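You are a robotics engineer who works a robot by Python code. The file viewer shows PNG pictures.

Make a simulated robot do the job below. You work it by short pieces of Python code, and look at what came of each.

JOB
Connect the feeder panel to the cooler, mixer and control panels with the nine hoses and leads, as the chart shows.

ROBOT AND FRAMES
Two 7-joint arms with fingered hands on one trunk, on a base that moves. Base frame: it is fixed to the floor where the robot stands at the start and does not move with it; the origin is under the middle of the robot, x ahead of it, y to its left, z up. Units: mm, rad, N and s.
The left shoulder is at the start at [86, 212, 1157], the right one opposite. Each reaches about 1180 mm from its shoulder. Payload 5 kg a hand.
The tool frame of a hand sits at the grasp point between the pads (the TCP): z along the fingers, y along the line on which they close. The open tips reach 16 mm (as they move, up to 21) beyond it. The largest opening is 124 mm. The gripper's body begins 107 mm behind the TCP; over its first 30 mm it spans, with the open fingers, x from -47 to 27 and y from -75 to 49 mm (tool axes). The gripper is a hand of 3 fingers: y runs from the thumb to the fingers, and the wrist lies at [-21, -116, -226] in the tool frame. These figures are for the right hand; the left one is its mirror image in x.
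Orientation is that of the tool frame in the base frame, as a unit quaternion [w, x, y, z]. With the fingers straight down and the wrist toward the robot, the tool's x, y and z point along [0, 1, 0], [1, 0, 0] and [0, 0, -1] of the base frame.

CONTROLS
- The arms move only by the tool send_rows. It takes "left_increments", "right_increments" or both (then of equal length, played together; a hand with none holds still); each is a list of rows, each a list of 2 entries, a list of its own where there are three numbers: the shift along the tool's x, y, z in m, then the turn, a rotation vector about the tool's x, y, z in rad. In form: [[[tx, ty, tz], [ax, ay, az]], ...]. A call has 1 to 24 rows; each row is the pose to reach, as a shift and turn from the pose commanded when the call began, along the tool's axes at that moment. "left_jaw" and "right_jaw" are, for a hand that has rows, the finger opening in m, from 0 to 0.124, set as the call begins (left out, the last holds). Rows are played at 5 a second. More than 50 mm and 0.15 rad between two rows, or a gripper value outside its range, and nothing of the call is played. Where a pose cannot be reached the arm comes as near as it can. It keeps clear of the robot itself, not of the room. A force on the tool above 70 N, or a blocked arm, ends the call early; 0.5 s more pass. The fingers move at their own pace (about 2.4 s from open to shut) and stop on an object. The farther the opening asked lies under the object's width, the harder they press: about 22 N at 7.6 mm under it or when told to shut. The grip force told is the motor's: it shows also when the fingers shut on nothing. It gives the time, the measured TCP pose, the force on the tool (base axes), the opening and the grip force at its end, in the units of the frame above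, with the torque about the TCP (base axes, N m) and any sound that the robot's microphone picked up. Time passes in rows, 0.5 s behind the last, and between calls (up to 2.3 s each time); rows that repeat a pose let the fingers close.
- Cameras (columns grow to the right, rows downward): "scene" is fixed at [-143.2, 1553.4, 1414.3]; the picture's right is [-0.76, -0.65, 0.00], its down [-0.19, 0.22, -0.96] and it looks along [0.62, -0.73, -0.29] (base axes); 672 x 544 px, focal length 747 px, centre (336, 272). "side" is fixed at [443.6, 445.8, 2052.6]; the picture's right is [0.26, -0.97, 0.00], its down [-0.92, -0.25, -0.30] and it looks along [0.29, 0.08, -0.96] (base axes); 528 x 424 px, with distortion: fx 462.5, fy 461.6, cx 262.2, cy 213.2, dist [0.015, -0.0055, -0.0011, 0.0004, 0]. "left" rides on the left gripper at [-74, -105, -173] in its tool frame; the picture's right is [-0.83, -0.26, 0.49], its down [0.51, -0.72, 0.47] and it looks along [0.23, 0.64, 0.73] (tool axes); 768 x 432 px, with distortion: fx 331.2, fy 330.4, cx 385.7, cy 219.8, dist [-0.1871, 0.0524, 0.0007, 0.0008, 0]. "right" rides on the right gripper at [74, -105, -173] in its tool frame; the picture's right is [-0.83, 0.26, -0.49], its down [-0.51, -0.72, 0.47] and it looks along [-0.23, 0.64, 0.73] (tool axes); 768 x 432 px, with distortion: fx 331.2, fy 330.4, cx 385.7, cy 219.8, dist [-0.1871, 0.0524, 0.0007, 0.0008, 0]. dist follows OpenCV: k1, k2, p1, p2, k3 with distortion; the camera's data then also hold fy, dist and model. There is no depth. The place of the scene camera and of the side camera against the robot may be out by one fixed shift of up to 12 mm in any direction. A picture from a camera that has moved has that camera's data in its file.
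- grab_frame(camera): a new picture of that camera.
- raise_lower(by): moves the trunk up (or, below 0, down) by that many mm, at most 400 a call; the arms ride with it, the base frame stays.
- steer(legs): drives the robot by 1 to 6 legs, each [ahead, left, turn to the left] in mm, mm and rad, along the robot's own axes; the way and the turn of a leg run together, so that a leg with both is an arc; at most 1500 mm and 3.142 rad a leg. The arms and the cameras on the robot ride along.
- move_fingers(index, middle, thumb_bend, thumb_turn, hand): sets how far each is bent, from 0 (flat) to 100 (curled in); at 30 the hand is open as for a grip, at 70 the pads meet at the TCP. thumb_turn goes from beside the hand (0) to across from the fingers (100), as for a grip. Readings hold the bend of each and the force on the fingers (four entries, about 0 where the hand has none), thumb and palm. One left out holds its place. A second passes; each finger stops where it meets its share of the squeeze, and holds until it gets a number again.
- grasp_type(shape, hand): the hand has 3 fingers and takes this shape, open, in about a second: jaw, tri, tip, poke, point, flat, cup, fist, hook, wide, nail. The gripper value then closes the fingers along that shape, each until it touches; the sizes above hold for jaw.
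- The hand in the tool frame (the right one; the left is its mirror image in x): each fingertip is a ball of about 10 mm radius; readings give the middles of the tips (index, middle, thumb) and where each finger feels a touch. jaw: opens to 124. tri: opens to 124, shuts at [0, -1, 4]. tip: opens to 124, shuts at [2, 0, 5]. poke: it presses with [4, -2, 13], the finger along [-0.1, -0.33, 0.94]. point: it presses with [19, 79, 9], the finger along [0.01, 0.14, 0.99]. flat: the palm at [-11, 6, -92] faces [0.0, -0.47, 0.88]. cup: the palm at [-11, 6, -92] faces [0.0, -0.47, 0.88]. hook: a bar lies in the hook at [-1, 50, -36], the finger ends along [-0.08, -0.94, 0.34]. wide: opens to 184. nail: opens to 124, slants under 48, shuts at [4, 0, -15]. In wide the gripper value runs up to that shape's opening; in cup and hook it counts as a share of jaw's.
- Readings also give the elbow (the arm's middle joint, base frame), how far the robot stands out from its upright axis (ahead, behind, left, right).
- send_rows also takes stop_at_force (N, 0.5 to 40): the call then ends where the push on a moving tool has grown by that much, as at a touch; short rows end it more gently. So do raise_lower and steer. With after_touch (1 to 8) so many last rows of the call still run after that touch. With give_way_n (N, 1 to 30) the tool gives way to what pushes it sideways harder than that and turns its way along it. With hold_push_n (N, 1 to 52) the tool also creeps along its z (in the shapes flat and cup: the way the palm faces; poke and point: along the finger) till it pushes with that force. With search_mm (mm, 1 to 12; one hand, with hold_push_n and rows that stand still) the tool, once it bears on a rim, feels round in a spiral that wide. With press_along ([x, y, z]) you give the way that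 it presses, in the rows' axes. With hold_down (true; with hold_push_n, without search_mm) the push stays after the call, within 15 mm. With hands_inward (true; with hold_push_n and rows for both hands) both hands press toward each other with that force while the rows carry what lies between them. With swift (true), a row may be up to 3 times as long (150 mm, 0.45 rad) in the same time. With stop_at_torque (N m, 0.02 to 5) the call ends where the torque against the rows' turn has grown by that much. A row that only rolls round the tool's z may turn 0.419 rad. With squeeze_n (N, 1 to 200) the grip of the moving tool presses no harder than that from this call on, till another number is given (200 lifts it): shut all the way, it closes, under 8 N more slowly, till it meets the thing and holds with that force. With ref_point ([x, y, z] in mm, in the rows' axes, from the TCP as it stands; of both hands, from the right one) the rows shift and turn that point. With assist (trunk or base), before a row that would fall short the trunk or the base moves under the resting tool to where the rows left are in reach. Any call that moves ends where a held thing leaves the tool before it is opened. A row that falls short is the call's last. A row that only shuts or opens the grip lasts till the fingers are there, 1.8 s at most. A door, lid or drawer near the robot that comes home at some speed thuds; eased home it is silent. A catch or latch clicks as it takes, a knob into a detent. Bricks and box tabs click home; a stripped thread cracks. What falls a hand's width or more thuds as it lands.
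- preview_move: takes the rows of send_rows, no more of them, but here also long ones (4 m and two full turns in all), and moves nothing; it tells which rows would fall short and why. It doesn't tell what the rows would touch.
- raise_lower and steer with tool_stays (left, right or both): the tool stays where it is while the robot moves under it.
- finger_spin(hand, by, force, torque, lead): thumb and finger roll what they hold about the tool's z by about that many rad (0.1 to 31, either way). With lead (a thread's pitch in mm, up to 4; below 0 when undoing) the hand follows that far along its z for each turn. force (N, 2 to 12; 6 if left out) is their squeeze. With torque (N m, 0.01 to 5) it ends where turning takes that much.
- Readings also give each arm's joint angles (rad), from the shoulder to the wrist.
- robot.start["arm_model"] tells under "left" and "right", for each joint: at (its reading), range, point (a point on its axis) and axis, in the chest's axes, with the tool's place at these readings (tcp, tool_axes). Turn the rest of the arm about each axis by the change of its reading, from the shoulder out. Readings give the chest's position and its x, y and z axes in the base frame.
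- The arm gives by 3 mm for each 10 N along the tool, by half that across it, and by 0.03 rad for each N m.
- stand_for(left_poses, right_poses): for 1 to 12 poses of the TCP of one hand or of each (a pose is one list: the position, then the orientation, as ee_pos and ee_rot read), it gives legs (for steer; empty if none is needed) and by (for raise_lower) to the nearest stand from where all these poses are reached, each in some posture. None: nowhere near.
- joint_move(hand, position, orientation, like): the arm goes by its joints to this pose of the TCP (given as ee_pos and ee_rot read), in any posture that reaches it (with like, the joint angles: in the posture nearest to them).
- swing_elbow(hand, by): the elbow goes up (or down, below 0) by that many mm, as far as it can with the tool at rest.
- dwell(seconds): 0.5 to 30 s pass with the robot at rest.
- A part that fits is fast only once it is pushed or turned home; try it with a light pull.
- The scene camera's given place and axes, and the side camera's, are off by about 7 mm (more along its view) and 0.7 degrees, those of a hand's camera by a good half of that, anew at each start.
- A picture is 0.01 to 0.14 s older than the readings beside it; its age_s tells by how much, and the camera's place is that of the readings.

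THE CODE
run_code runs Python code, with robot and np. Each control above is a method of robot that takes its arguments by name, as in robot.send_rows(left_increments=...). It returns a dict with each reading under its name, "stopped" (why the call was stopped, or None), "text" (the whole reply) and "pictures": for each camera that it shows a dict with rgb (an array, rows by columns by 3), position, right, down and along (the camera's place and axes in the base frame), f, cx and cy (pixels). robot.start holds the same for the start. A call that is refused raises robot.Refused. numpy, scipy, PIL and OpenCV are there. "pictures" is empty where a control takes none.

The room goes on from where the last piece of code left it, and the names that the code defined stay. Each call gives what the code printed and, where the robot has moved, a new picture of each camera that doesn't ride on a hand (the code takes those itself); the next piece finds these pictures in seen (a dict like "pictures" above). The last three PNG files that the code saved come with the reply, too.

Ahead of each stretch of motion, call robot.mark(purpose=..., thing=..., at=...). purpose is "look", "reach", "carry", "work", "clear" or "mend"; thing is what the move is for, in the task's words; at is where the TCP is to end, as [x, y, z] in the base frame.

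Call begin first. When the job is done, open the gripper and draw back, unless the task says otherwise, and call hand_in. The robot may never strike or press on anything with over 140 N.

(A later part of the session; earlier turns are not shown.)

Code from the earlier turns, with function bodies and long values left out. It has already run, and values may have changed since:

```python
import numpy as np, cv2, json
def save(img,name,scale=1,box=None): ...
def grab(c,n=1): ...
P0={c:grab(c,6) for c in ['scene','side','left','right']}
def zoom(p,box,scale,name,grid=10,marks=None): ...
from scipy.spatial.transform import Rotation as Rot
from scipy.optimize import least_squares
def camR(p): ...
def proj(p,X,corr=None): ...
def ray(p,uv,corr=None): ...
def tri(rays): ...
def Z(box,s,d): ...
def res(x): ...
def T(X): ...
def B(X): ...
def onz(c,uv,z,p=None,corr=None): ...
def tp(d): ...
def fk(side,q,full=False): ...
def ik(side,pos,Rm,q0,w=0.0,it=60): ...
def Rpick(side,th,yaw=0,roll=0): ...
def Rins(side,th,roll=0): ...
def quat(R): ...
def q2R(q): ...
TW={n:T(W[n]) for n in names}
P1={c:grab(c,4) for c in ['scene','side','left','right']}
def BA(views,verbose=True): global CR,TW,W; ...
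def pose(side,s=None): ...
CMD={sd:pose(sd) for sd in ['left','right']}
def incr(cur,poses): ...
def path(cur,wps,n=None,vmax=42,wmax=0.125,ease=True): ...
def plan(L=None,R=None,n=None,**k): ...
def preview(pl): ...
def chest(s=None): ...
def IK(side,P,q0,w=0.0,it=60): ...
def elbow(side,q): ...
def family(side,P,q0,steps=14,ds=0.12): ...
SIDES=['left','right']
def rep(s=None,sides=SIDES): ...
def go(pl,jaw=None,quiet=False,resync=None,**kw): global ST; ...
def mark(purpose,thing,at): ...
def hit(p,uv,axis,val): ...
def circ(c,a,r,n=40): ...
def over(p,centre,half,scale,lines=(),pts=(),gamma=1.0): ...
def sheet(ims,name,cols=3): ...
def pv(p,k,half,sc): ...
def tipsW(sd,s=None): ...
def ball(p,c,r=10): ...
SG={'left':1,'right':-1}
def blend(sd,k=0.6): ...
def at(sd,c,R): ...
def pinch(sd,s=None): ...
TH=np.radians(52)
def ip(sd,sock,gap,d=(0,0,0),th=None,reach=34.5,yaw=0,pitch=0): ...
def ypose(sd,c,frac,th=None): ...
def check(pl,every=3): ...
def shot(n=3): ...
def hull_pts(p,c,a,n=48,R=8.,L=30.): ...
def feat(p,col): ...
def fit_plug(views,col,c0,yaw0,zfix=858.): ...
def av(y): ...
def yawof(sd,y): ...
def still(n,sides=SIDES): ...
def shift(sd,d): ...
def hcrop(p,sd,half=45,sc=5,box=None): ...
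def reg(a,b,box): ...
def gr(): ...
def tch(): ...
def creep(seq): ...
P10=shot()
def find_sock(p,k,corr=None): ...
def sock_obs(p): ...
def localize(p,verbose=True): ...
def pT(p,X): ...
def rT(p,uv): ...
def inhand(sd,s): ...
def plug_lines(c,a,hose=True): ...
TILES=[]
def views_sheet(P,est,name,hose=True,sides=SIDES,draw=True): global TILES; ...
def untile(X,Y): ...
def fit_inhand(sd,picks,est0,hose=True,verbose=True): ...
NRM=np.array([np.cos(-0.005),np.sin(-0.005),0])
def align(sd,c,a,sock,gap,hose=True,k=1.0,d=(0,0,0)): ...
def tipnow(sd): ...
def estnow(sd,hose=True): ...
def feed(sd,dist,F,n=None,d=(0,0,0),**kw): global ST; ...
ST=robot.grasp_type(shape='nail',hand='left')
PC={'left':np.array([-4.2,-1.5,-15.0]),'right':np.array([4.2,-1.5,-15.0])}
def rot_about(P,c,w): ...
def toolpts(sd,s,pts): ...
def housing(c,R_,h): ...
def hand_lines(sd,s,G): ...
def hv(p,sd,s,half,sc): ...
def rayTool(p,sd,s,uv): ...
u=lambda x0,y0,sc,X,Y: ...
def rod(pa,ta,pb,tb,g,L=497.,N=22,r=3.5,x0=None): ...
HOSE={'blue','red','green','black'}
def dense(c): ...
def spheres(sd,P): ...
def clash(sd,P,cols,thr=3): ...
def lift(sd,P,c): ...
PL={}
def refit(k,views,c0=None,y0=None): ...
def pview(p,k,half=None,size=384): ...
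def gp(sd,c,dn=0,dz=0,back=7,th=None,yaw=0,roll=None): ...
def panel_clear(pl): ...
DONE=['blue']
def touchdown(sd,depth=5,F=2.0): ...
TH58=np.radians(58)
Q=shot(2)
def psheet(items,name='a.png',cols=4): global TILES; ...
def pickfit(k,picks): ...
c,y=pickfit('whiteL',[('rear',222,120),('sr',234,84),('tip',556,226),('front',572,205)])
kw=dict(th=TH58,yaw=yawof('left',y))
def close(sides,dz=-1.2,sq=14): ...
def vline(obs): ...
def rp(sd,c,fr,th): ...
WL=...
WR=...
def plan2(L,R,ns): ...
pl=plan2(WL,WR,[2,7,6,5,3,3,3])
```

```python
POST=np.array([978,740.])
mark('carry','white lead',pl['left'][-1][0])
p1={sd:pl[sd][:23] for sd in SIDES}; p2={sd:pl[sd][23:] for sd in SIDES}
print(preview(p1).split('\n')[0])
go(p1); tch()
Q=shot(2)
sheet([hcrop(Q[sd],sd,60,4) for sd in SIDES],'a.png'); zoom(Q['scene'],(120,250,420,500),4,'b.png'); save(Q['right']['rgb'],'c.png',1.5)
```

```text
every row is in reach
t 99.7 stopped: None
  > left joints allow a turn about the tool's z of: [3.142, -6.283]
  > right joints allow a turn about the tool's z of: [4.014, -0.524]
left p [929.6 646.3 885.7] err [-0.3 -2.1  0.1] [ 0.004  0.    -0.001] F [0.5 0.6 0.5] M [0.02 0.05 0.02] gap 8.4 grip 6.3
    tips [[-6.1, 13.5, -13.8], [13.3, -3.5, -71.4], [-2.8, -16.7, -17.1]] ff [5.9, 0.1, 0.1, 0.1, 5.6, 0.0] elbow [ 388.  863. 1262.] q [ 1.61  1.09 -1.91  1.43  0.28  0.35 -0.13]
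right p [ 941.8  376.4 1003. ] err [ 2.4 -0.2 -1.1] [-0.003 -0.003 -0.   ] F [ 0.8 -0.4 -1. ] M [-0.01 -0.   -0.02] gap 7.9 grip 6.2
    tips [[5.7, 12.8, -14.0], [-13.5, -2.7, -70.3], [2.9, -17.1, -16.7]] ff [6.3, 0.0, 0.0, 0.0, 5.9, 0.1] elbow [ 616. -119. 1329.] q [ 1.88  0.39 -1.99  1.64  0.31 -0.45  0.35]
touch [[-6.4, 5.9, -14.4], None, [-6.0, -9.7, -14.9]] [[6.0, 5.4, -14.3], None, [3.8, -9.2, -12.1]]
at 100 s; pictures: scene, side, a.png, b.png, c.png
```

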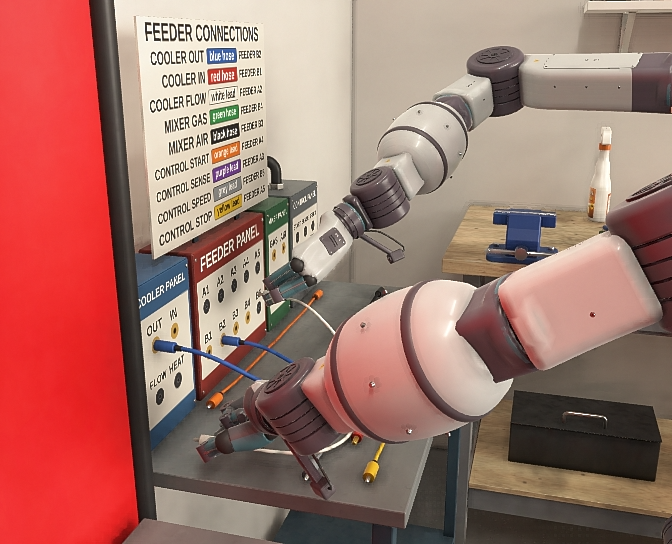

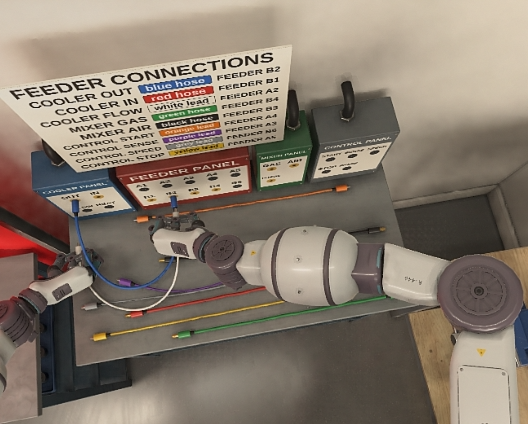

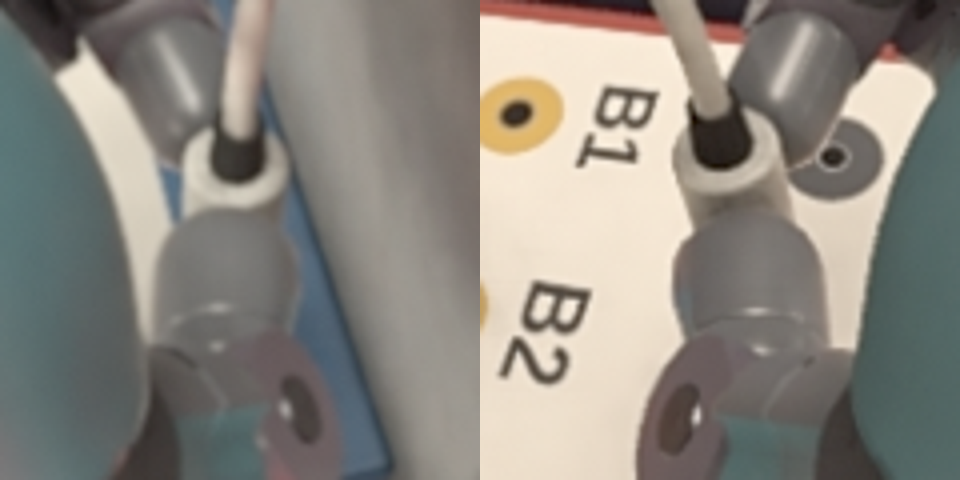

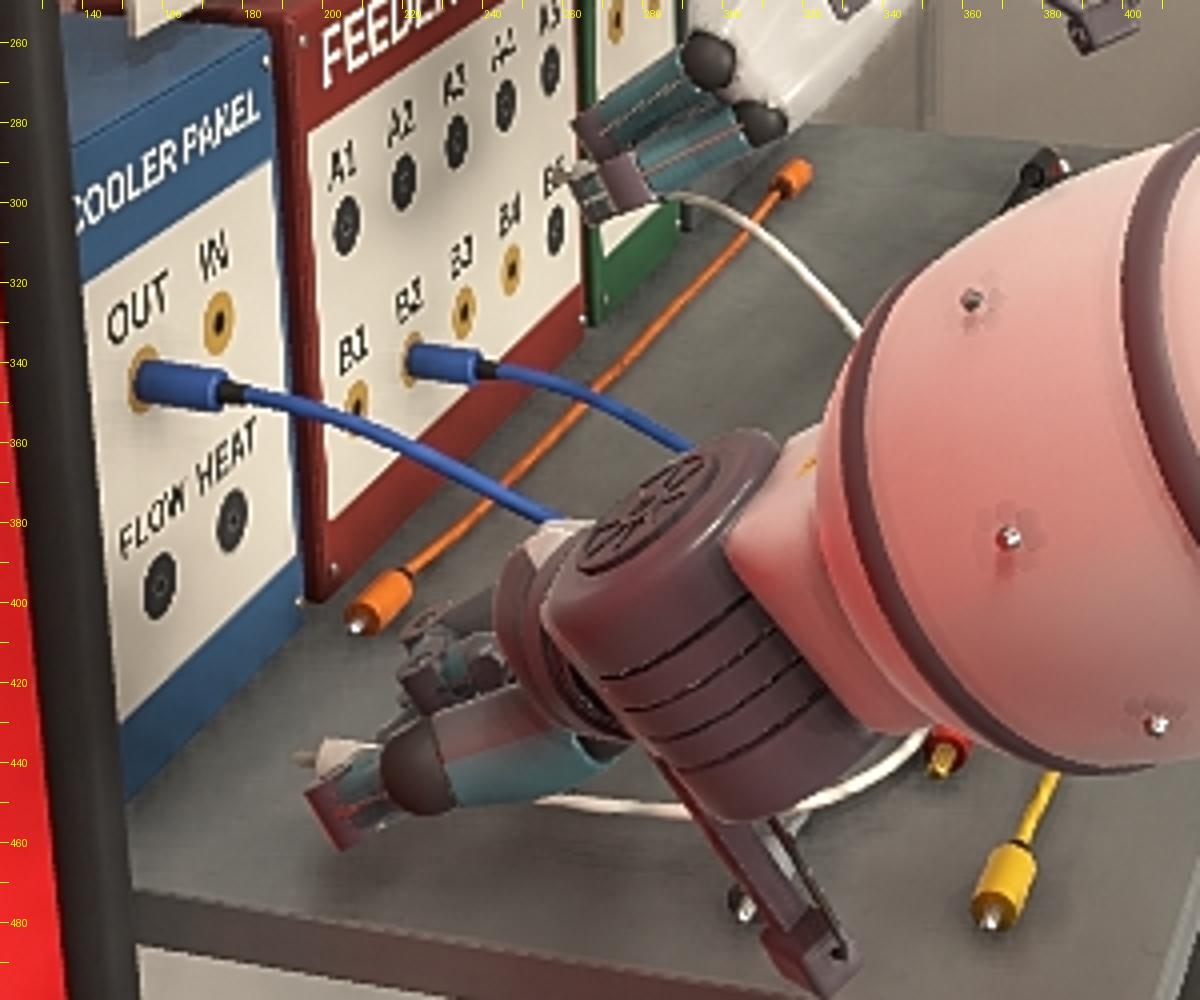

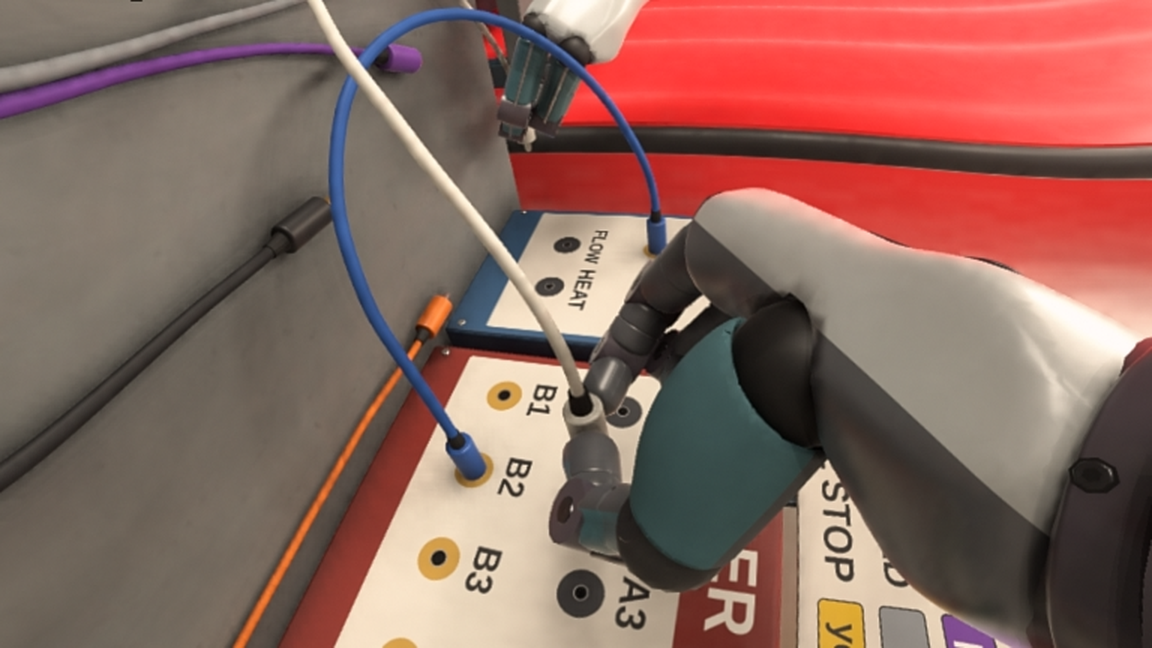

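```python
go(p2); tch()
Q=shot(3); SQ=ST
for c_ in Q: localize(Q[c_])
def nominal(sd,th=None,back=7):
    p,R=pose(sd); th=TH if th is None else th
    a=R@np.array([SG[sd]*np.cos(th),0,np.sin(th)]); dn=R@np.array([-SG[sd]*np.sin(th),0,np.cos(th)])
    return p+R@PC[sd]+a*back+dn*2.5,a
est={'left':nominal('left',TH58),'right':nominal('right')}
views_sheet(Q,est,'a.png',hose=False); zoom(Q['scene'],(120,250,420,500),4,'b.png'); save(Q['right']['rgb'],'c.png',1.5)
```

```text
t 102.1 stopped: None
  > left joints allow a turn about the tool's z of: [3.316, -2.269]
  > right joints allow a turn about the tool's z of: [3.84, -0.349]
left p [976.  606.8 919.7] err [-1.  -1.  -0.4] [0.003 0.002 0.001] F [ 0.3  1.1 -1.3] M [-0.08 -0.02 -0.02] gap 8.4 grip 5.8
    tips [[-6.1, 13.5, -13.8], [13.3, -3.5, -71.4], [-2.8, -16.7, -17.1]] ff [5.9, 0.1, 0.0, 0.1, 5.6, 0.0] elbow [ 432.  841. 1278.] q [ 1.7   1.   -1.96  1.4   0.24  0.31 -0.02]
right p [975.7 388.5 998.7] err [ 0.3 -0.6  0.1] [-0.003 -0.003 -0.   ] F [-0.2 -0.5 -1.3] M [0.03 0.01 0.02] gap 7.9 grip 6.2
    tips [[5.7, 12.8, -14.0], [-13.5, -2.7, -70.3], [2.9, -17.1, -16.7]] ff [6.2, 0.0, 0.0, 0.0, 5.9, 0.0] elbow [ 625.  -88. 1336.] q [ 1.88  0.33 -2.01  1.51  0.35 -0.37  0.34]
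touch [[-5.8, 5.7, -14.0], None, [-5.2, -9.3, -15.5]] [[5.8, 5.8, -14.4], None, [4.3, -8.8, -12.8]]
scene ['IN', 'FLOW', 'HEAT', 'A1', 'A2', 'A3', 'B3', 'B4'] shift [ 0. -0. -0.] [-0.  0.  0.] res 0.13
side ['IN', 'FLOW', 'HEAT', 'A1', 'A2', 'A3', 'A4', 'A5', 'B3', 'B4', 'B5', 'GAS', 'AIR', 'PURGE', 'START', 'SENSE', 'SPEED', 'STOP', 'SPARE'] shift [-0. -0. -0.] [-0. -0.  0.] res 0.25
left ['B5', 'GAS', 'AIR', 'PURGE', 'STOP', 'SPARE'] shift [-0.1  0.2  0.2] [-0. -0. -0.] res 0.16
right ['FLOW', 'HEAT', 'A3', 'B1', 'B3'] shift [-0.3 -0.1 -0.7] [0.    0.    0.004] res 0.05
at 103 s; pictures: scene, side, a.png, b.png, c.png
```

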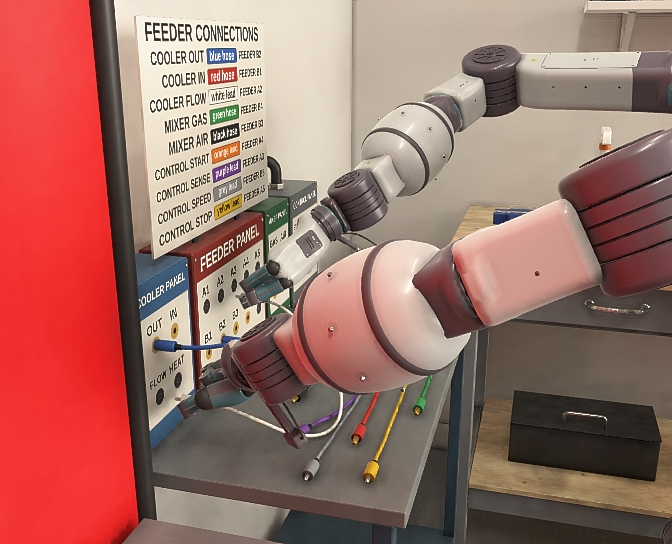

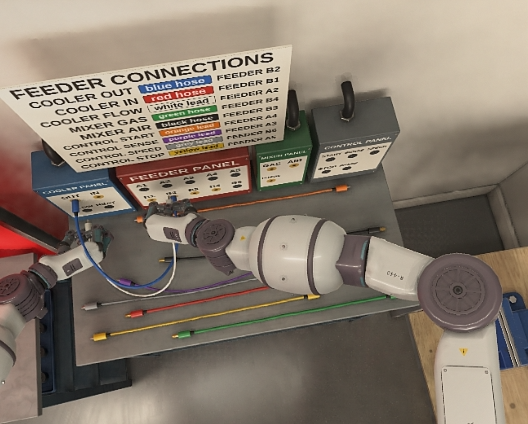

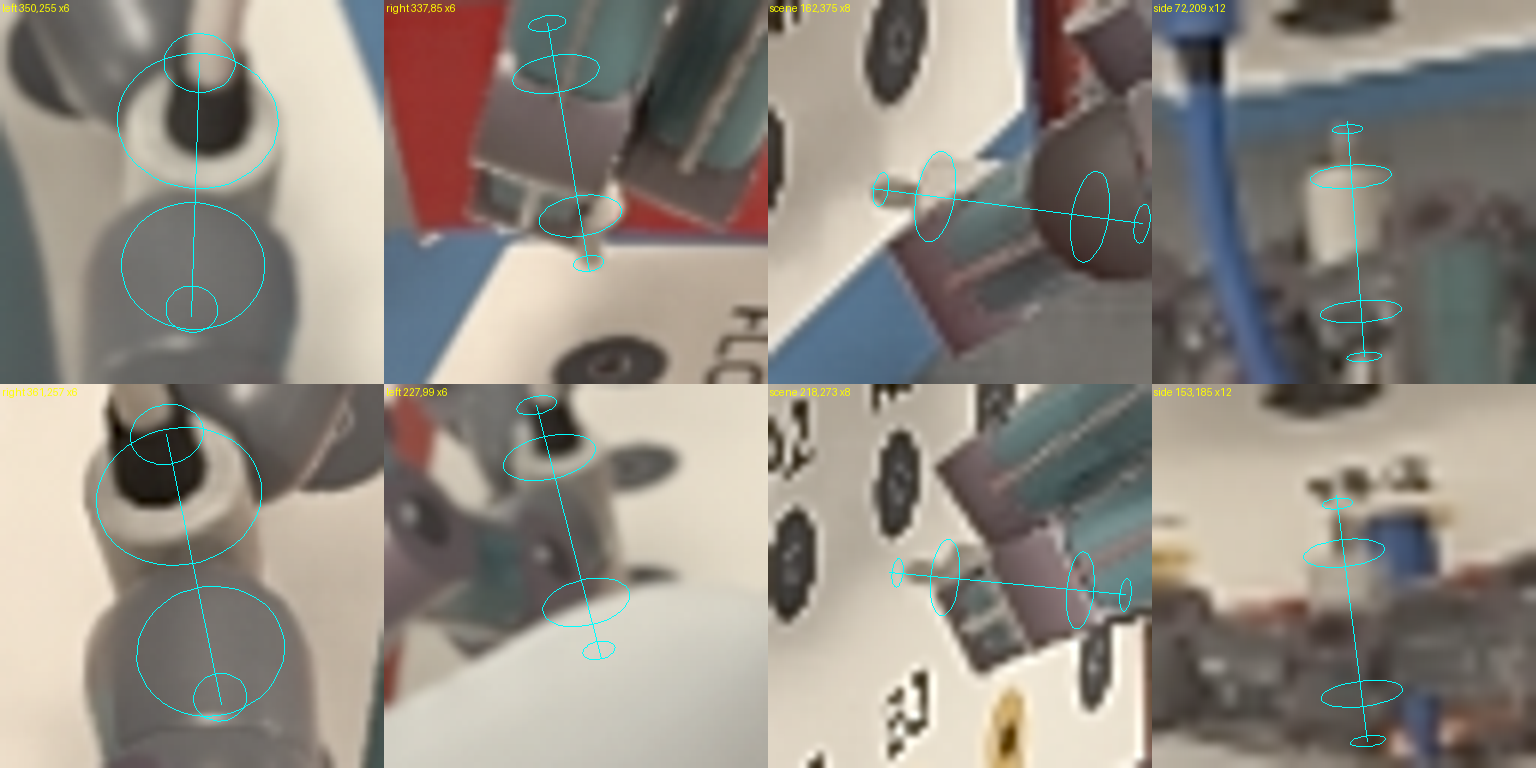

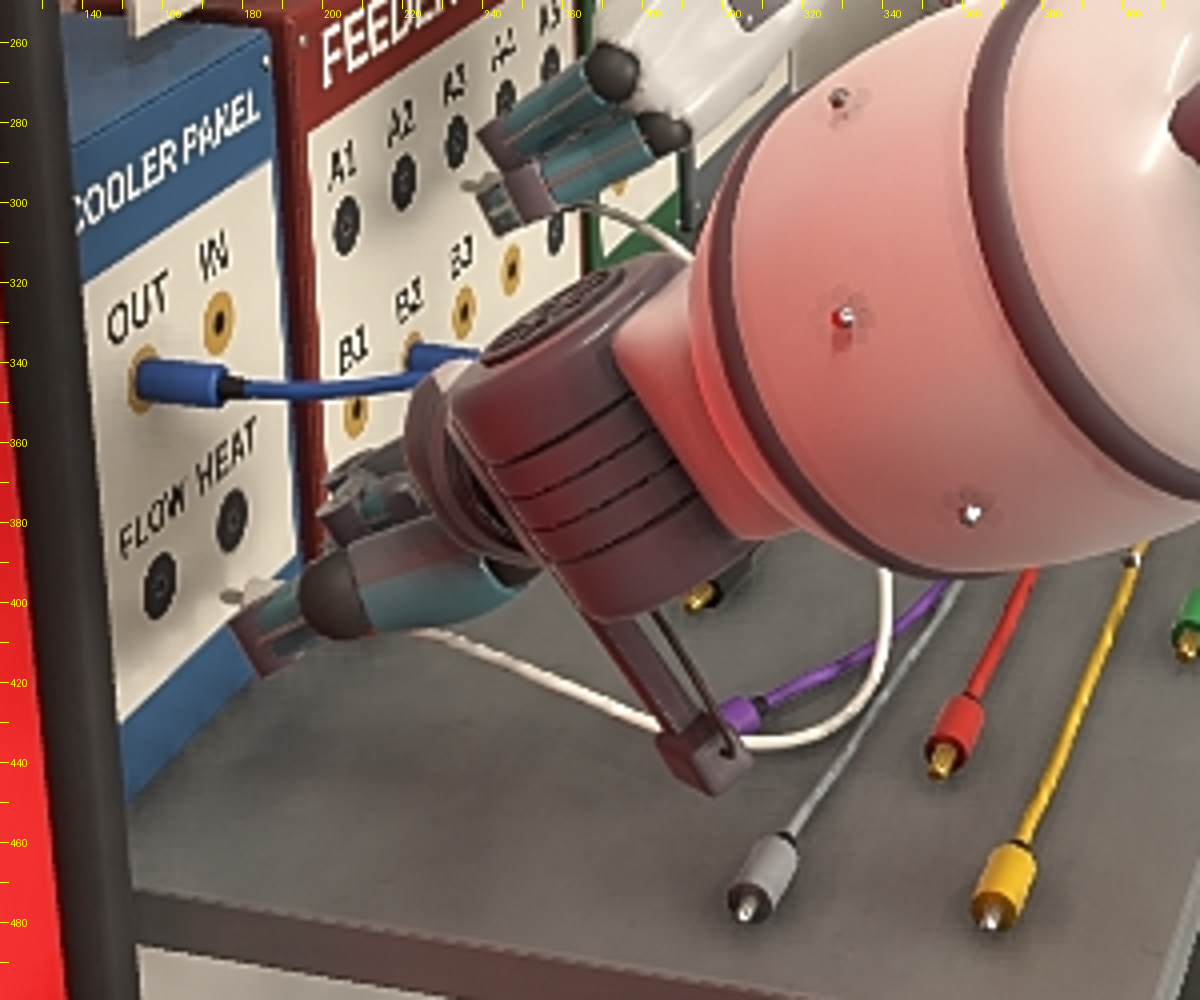

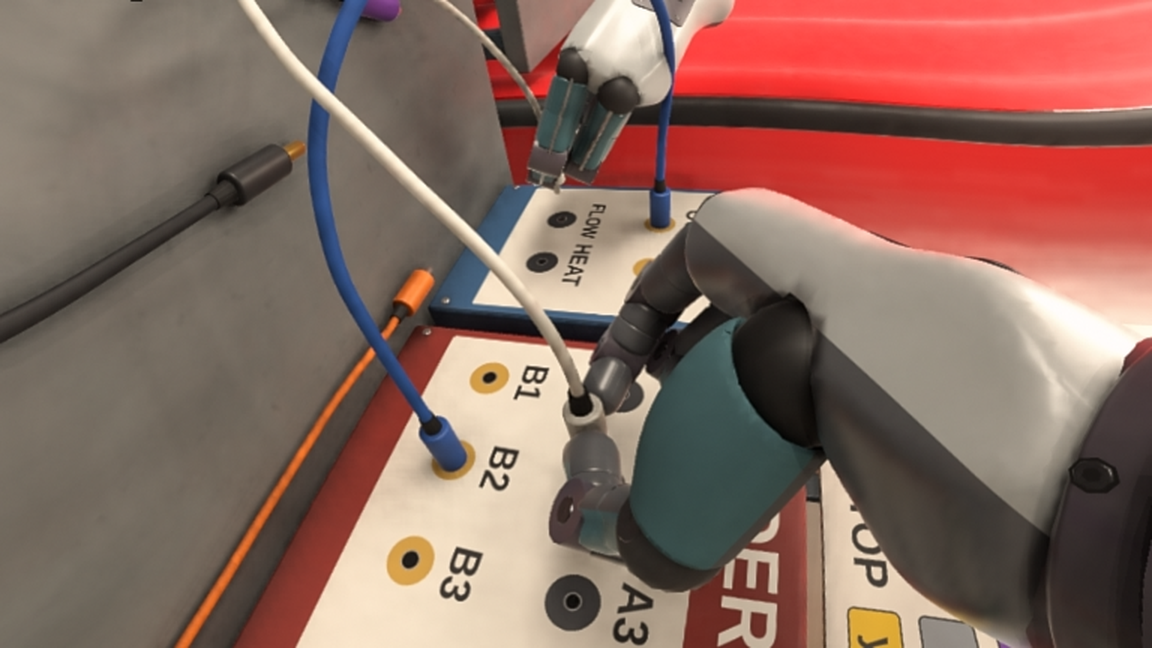

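```python
est={'left':fit_inhand('left',[('rear',206,125),('sr',213,70),('tip',592,268),('tip',873,190),('front',932,194),('front',1344,178),('sr',1358,357)],est['left'],False),
     'right':fit_inhand('right',[('rear',168,480),('sr',150,422),('rear',562,460),('sr',548,408),('tip',905,572),('front',950,577),('front',1347,556)],est['right'],False)}
print(TW['FLOW'],TW['A2'])
views_sheet(Q,est,'b.png',hose=False)
mark('work','white lead',TW['FLOW']-[20,0,0])
go(plan([align('left',*est['left'],'FLOW',3,False)],[align('right',*est['right'],'A2',3,False)],n=4)); tch()
Q=shot(2)
for c_ in Q: localize(Q[c_],False)
def ideal(k,gap,hose): return (TW[k]-NRM*(gap+15+(16.3 if hose else 12.5)),NRM)
views_sheet(Q,{'left':ideal('FLOW',3,False),'right':ideal('A2',3,False)},'a.png',hose=False)
```

```text
left c [967.9 609.3 921.4] yaw,pitch [-0.5  1.2] tip [995.4 609.1 922. ] res [-0.1  0.4 -0.5  0.2  0.4  0.1 -1.  -0.8  0.7  1.4  0.8 -0.   0.5  0.8]
right c [ 967.9  386.8 1000.9] yaw,pitch [-4.3  2. ] tip [ 995.3  384.8 1001.9] res [-0.7  0.3 -0.  -1.5 -1.2 -1.2 -0.2 -0.5 -3.2 -0.6 -0.1  0.7  1.3 -0.1]
[1018.924  608.831  921.917] [1017.744  387.155 1001.76 ]
t 104.6 stopped: None
  > left joints allow a turn about the tool's z of: [3.491, -2.269]
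  > right joints allow a turn about the tool's z of: [4.014, -0.349]
left p [997.2 606.6 919.2] err [-0.2 -0.8 -1.2] [ 0.    -0.     0.001] F [-0.3 -0.1 -0.3] M [ 0.01 -0.15 -0.03] gap 8.4 grip 6.6
    tips [[-6.1, 13.5, -13.8], [13.3, -3.5, -71.4], [-2.8, -16.7, -17.1]] ff [5.8, 0.1, 0.0, 0.0, 5.6, 0.0] elbow [ 451.  829. 1280.] q [ 1.72  0.95 -1.99  1.32  0.24  0.34  0.04]
right p [996.7 390.  998.7] err [ 2.1 -0.2 -0.5] [-0.002 -0.001  0.002] F [ 0.3 -0.1 -0.3] M [-0.    0.02  0.02] gap 7.9 grip 6.5
    tips [[5.7, 12.8, -14.0], [-13.5, -2.7, -70.3], [2.9, -17.1, -16.7]] ff [6.0, 0.0, 0.0, 0.0, 5.9, 0.0] elbow [ 626.  -69. 1357.] q [ 1.94  0.29 -2.1   1.42  0.45 -0.2   0.32]
touch [[-6.0, 5.8, -14.1], None, [-5.6, -9.2, -14.3]] [[6.2, 6.2, -13.4], None, [4.6, -9.5, -12.7]]
at 105 s; pictures: scene, side, b.png, a.png
```

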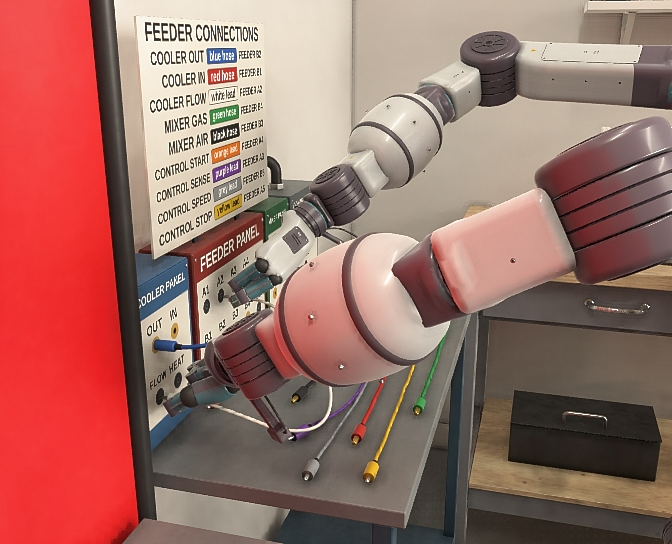

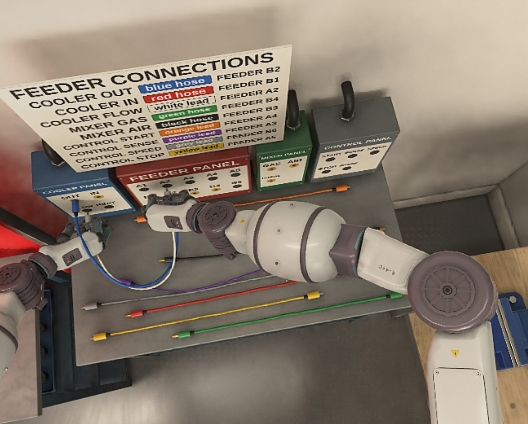

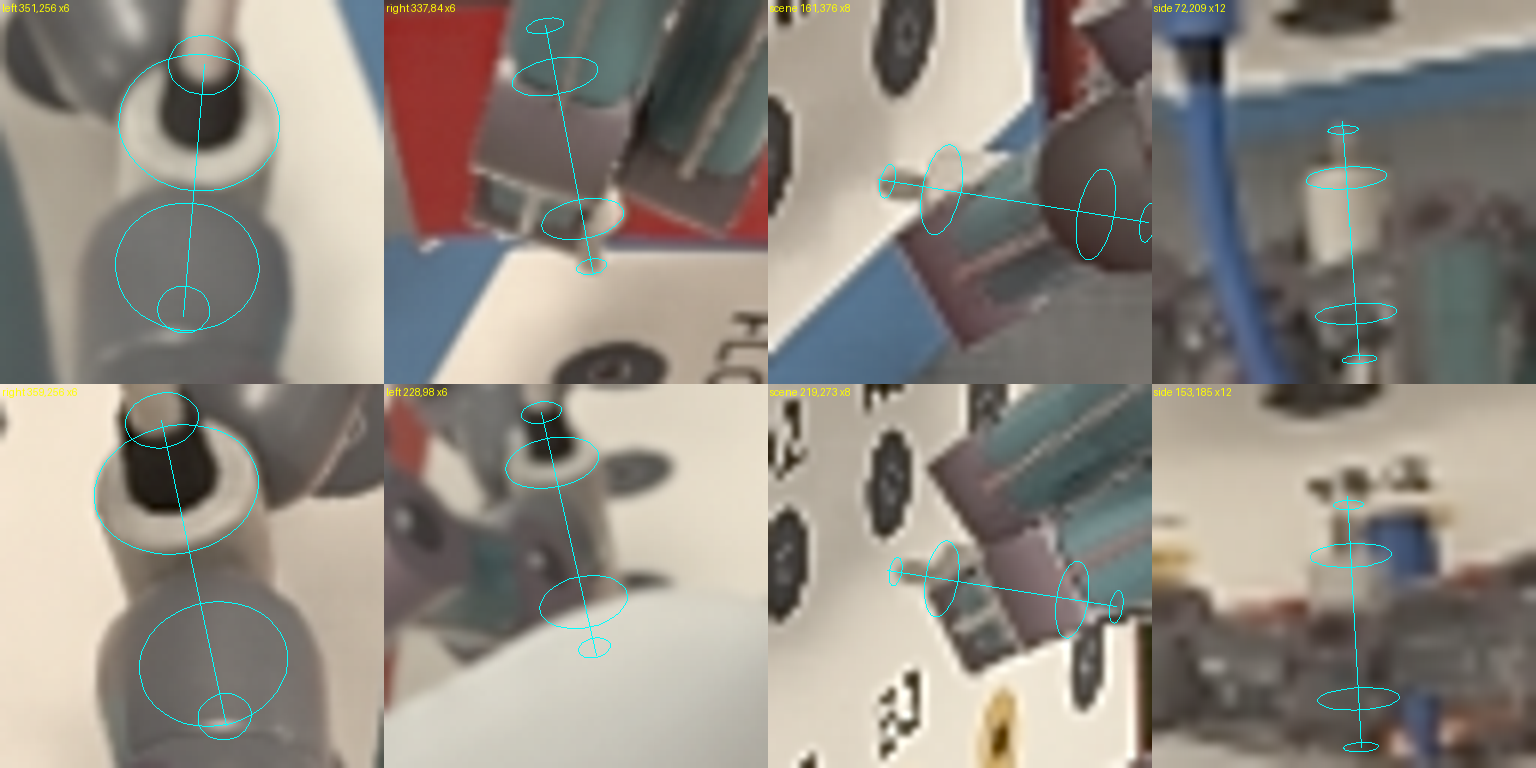

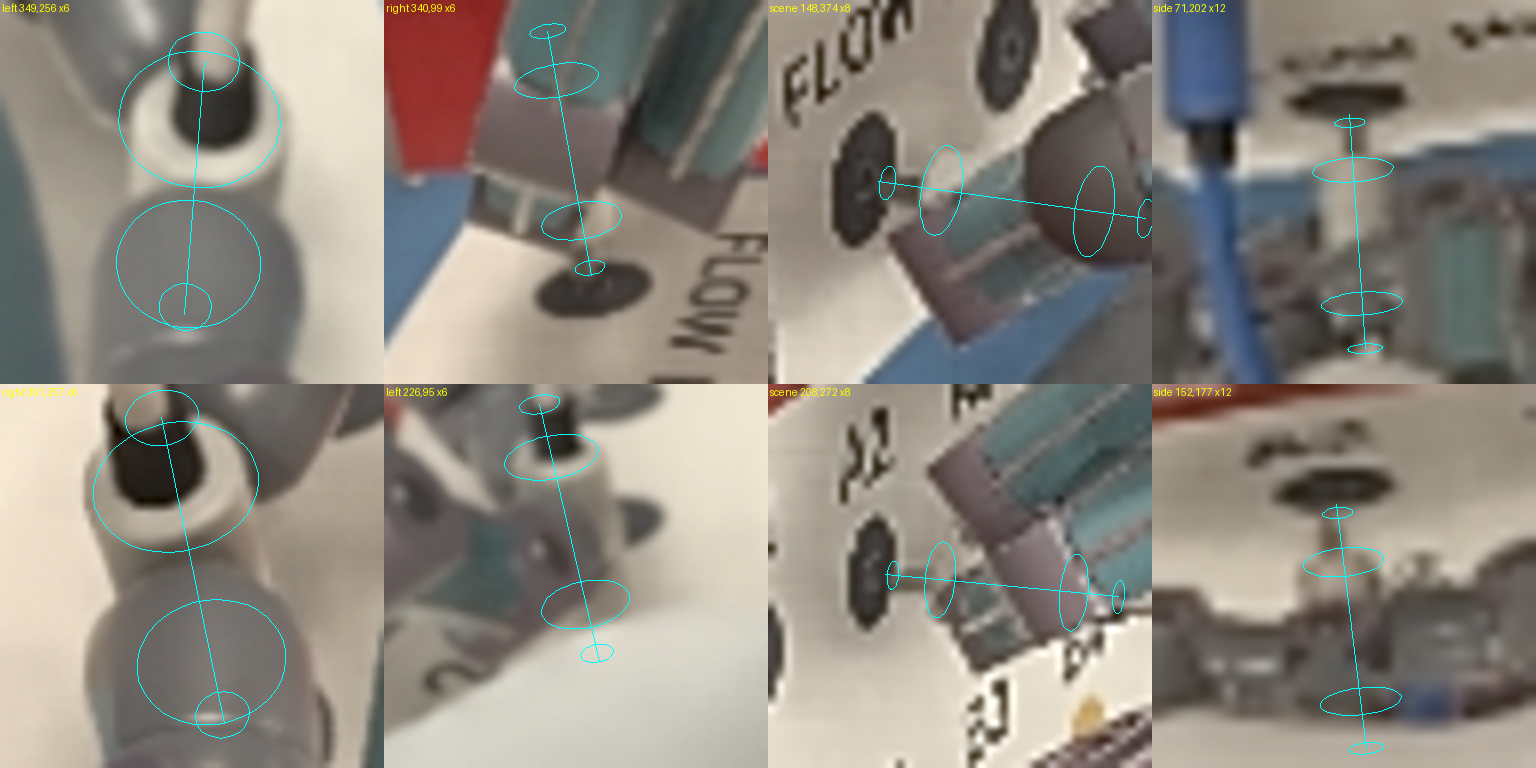

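```python
def heard(r): return [l for l in r['text'].split('\n') if l.startswith('heard')]
def insert(sd,d=(0,0,0),hose=False,sq=16,first=9.5,extra=6.0):
    total=3+(16.3 if hose else 12.5)+extra
    r=feed(sd,first,4,n=3,d=d,squeeze_n=sq)
    if r['stopped']: print('EARLY STOP'); return False
    r=feed(sd,total-first,17,n=4)
    return bool(heard(r))
ok=insert('left',d=(0,0.3,1.0)); print(ok)
Q=shot(2)
for c_ in Q: localize(Q[c_],False)
views_sheet(Q,{'left':ideal('FLOW',-12.5,False),'right':ideal('A2',3,False)},'a.png',hose=False)
```

```text
t 106.0 stopped: stopped in row 3 (left hand): the force on the tool changed by as much as was asked; the commanded pose now lies on the row's line, as far along as the tool got
  > left joints allow a turn about the tool's z of: [3.491, -2.269]
  > stopped in row 3 (left hand): the force on the tool changed by as much as was asked; the commanded pose now lies on the row's line, as far along as the tool got
left p [1003.5  606.1  920.6] err [-3.5 -1.6 -0.8] [ 0.    -0.     0.001] F [-0.6 -0.7 -0.6] M [-0.01 -0.13  0.  ] gap 7.7 grip 13.1
    tips [[-6.1, 13.5, -13.8], [13.3, -3.5, -71.4], [-2.8, -16.7, -17.1]] ff [11.6, 0.0, 0.0, 0.1, 11.1, 0.0] elbow [ 456.  824. 1284.] q [ 1.72  0.93 -2.    1.3   0.23  0.35  0.04]
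moved [ 6.2 -0.5  1.4] touch [[-2.0, 6.0, -10.9], None, [-2.0, -9.2, -10.8]]
EARLY STOP
False
at 106 s; pictures: scene, side, a.png
```

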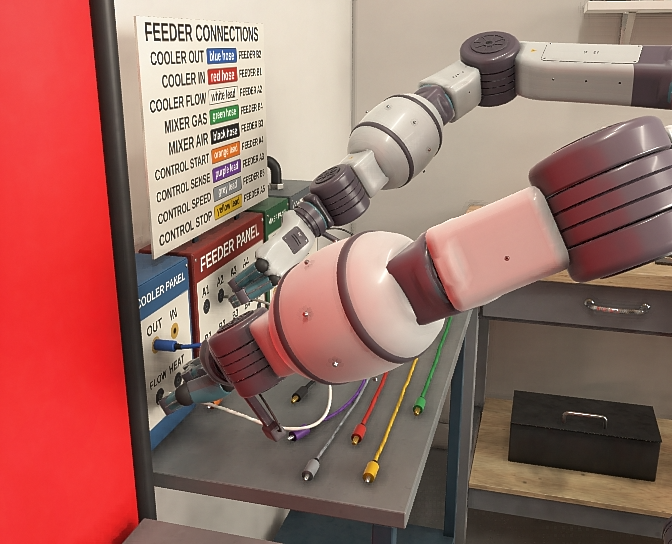

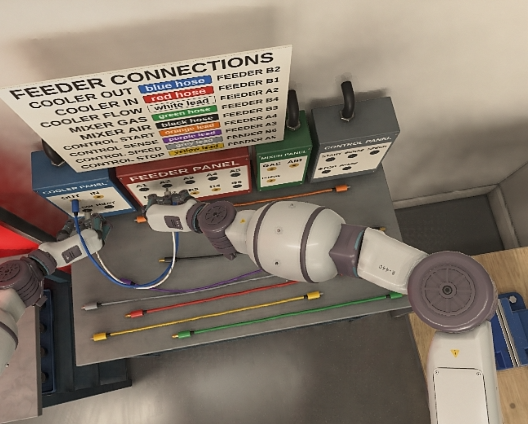

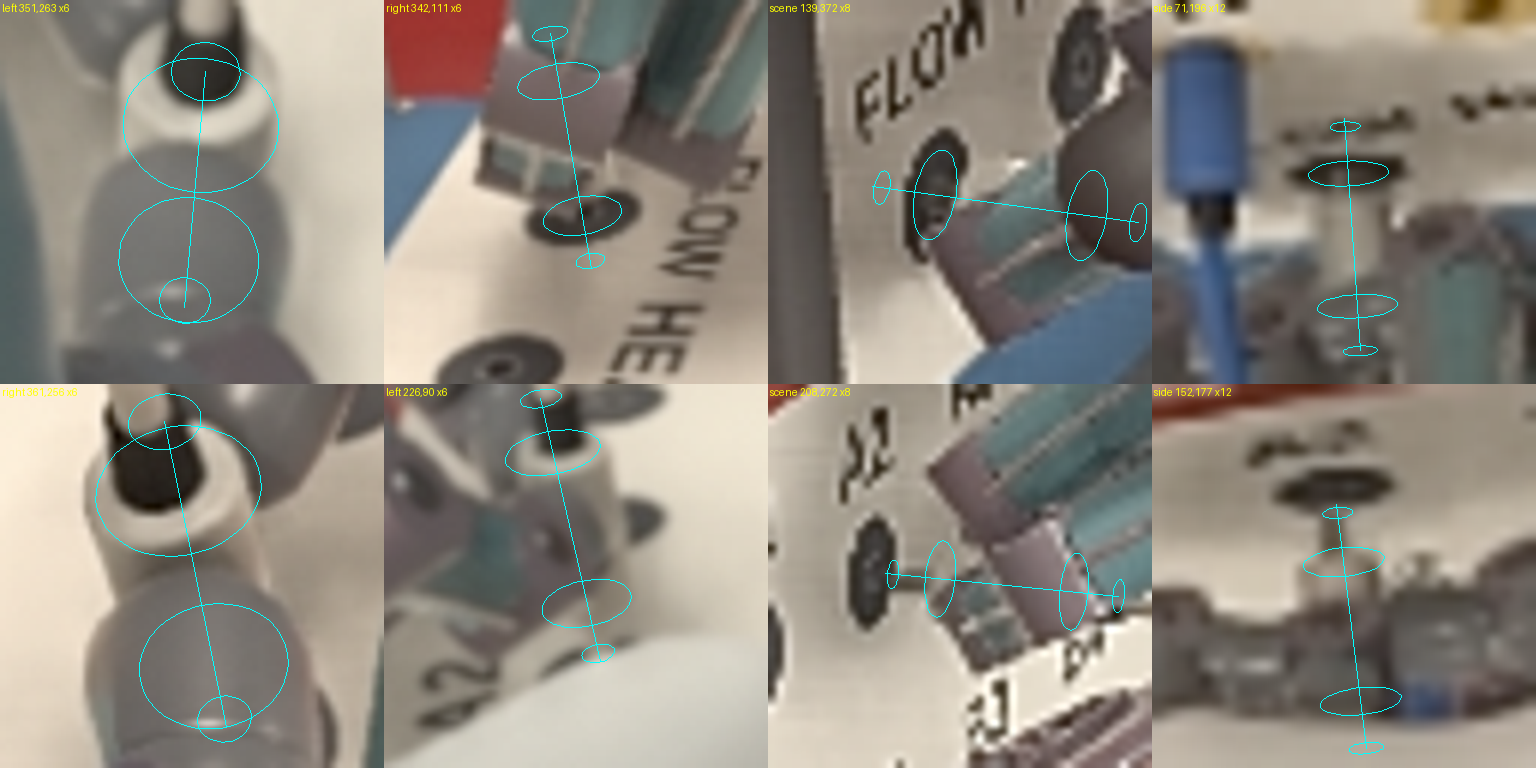

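```python
r=feed('left',14,17,n=5)
Q=shot(2)
for c_ in Q: localize(Q[c_],False)
views_sheet(Q,{'left':ideal('FLOW',-12.5,False),'right':ideal('A2',3,False)},'a.png',hose=False)
```

```text
t 107.5 stopped: None
  > left joints allow a turn about the tool's z of: [3.491, -2.269]
left p [1013.8  606.3  923.3] err [-3.9 -1.3  1.9] [ 0.001 -0.005  0.001] F [-10.    0.8   1.7] M [ 0.01 -0.26 -0.03] gap 8.4 grip 15.5
    tips [[-5.8, 12.3, -15.6], [13.3, -3.5, -71.4], [-2.8, -16.7, -17.1]] ff [14.6, 0.0, 0.1, 0.1, 15.0, 0.0] elbow [ 463.  817. 1281.] q [ 1.72  0.91 -2.    1.26  0.23  0.36  0.06]
moved [10.3  0.2  2.7] touch [[-5.8, 5.0, -7.5], None, [-4.6, -9.7, -6.6]]
at 108 s; pictures: scene, side, a.png
```

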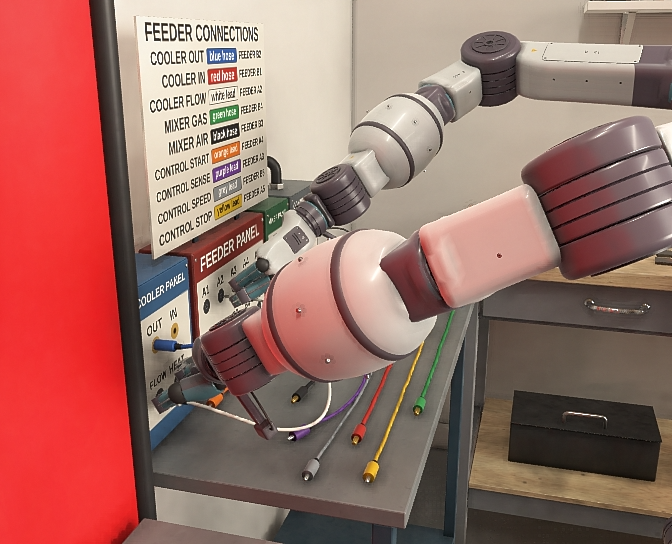

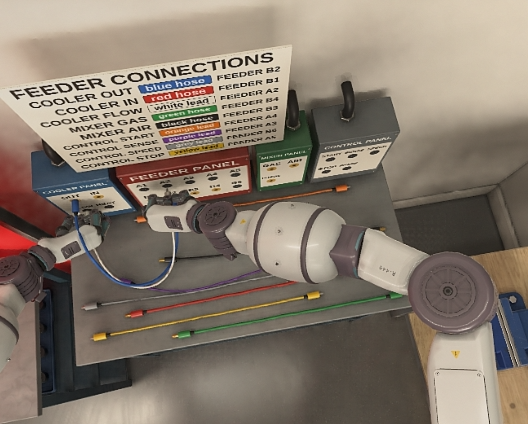

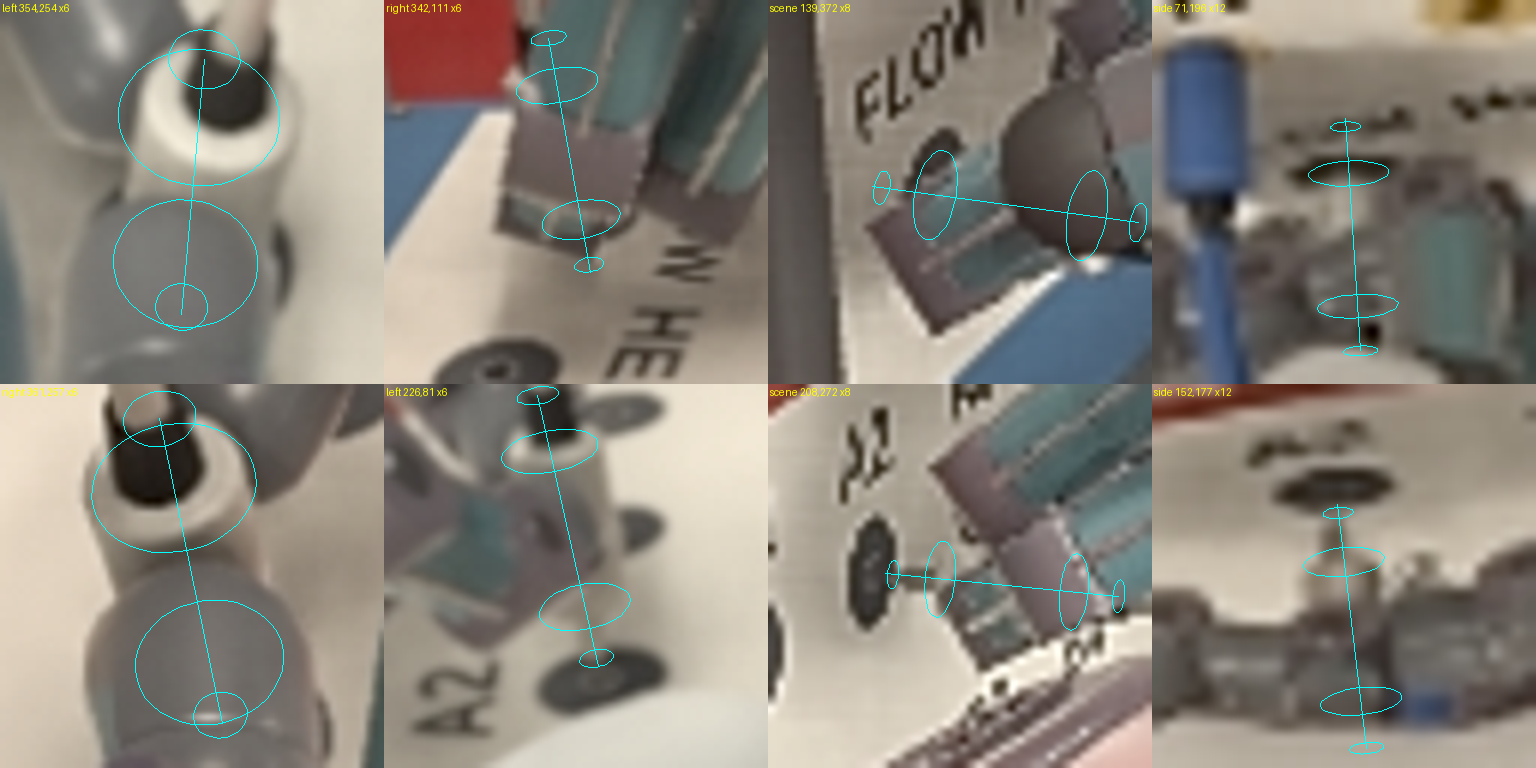

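```python
r=feed('left',4.5,10,n=3,d=(0,0,-0.3))
Q=shot(1)
for c_ in Q: localize(Q[c_],False)
views_sheet(Q,{'left':ideal('FLOW',-12.5,False)},'a.png',hose=False,sides=['left'])
```

```text
t 108.6 stopped: None
  > left joints allow a turn about the tool's z of: [3.491, -2.269]
left p [1018.5  607.1  924.2] err [-3.7 -0.5  3.1] [ 0.002 -0.007 -0.   ] F [-11.7   1.3   3.3] M [ 0.03 -0.24  0.  ] gap 8.3 grip 16.0
    tips [[-6.7, 12.2, -15.2], [13.3, -3.5, -71.4], [-2.8, -16.7, -17.1]] ff [13.9, 0.1, 0.0, 0.1, 15.1, 0.1] elbow [ 468.  812. 1281.] q [ 1.72  0.9  -2.    1.25  0.23  0.37  0.06]
moved [4.7 0.8 0.9] touch [[-6.7, 5.0, -7.8], None, [-5.2, -10.3, -7.6]]
at 109 s; pictures: scene, side, a.png
```

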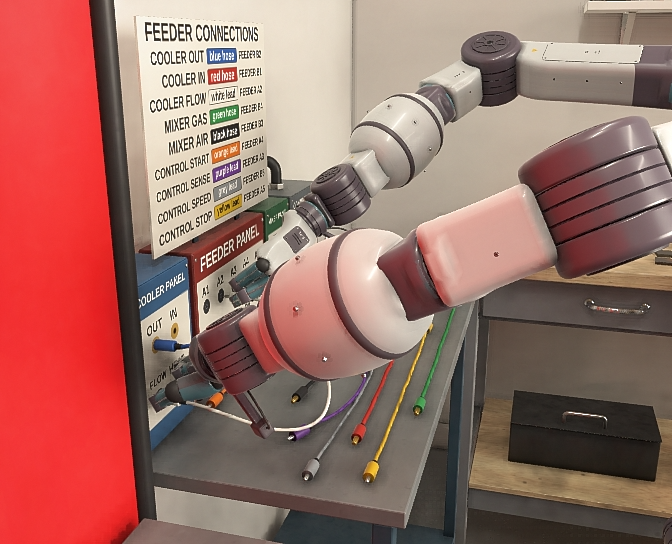

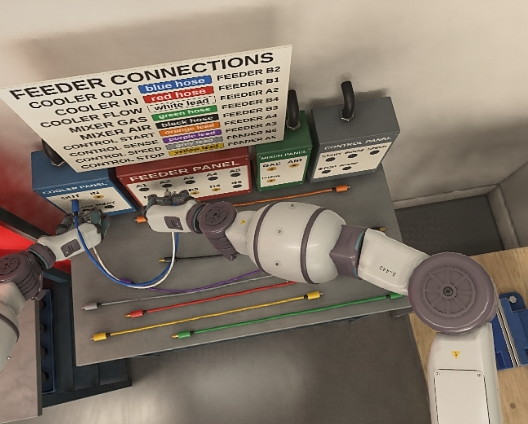

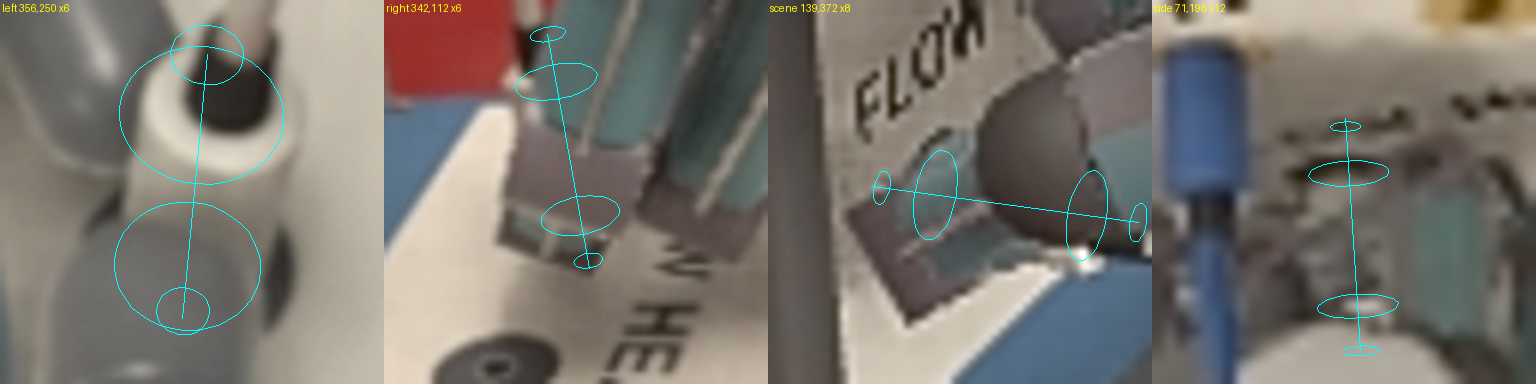

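```python
def cpinch(sd): return CMD[sd][0]+CMD[sd][1]@PC[sd]
print(cpinch('left'),pinch('left'))
tgt=np.array([971.5,cpinch('left')[1],923.0]); dv=tgt-cpinch('left')
go({'left':[shift('left',[-5,0,-1]),shift('left',[-8,0,-1.5]),shift('left',dv*0.6),shift('left',dv)]},jaw=22)
go(still(3,['left']),jaw=0,squeeze_n=8); tch()
Q=shot(1)
for c_ in Q: localize(Q[c_],False)
views_sheet(Q,{'left':ideal('FLOW',-12.5,False)},'a.png',hose=False,sides=['left'])
```

```text
[1007.346  609.117  925.815] [1003.576  608.634  928.775]
t 110.6 stopped: None
  > left joints allow a turn about the tool's z of: [3.491, -2.269]
left p [986.6 608.2 919.4] err [0.3 0.6 1.1] [ 0.    -0.     0.001] F [-0.8  1.   0.3] M [ 0.02 -0.08 -0.01] gap 23.4 grip 0.1
    tips [[-5.3, 21.0, -15.4], [12.7, -3.9, -56.6], [-2.9, -22.1, -16.1]] ff [0.0, 0.1, 0.1, 0.0, 0.1, 0.0] elbow [ 439.  833. 1277.] q [ 1.71  0.97 -1.98  1.35  0.22  0.33  0.04]
t 112.5 stopped: None
  > left joints allow a turn about the tool's z of: [3.491, -2.269]
left p [986.7 608.2 919.6] err [0.4 0.6 1.3] [ 0.    -0.     0.001] F [ 0.9 -0.3 -0.4] M [-0.01 -0.09  0.02] gap 0.2 grip 8.4
    tips [[-7.1, 6.5, -14.0], [13.3, -5.3, -60.5], [-2.9, -12.6, -17.1]] ff [0.0, 0.1, 0.0, 0.1, 0.0, 0.0] elbow [ 439.  833. 1277.] q [ 1.71  0.97 -1.98  1.35  0.22  0.33  0.04]
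touch None [[5.4, 5.7, -13.7], None, [5.0, -9.0, -12.4]]
at 113 s; pictures: scene, side, a.png
```

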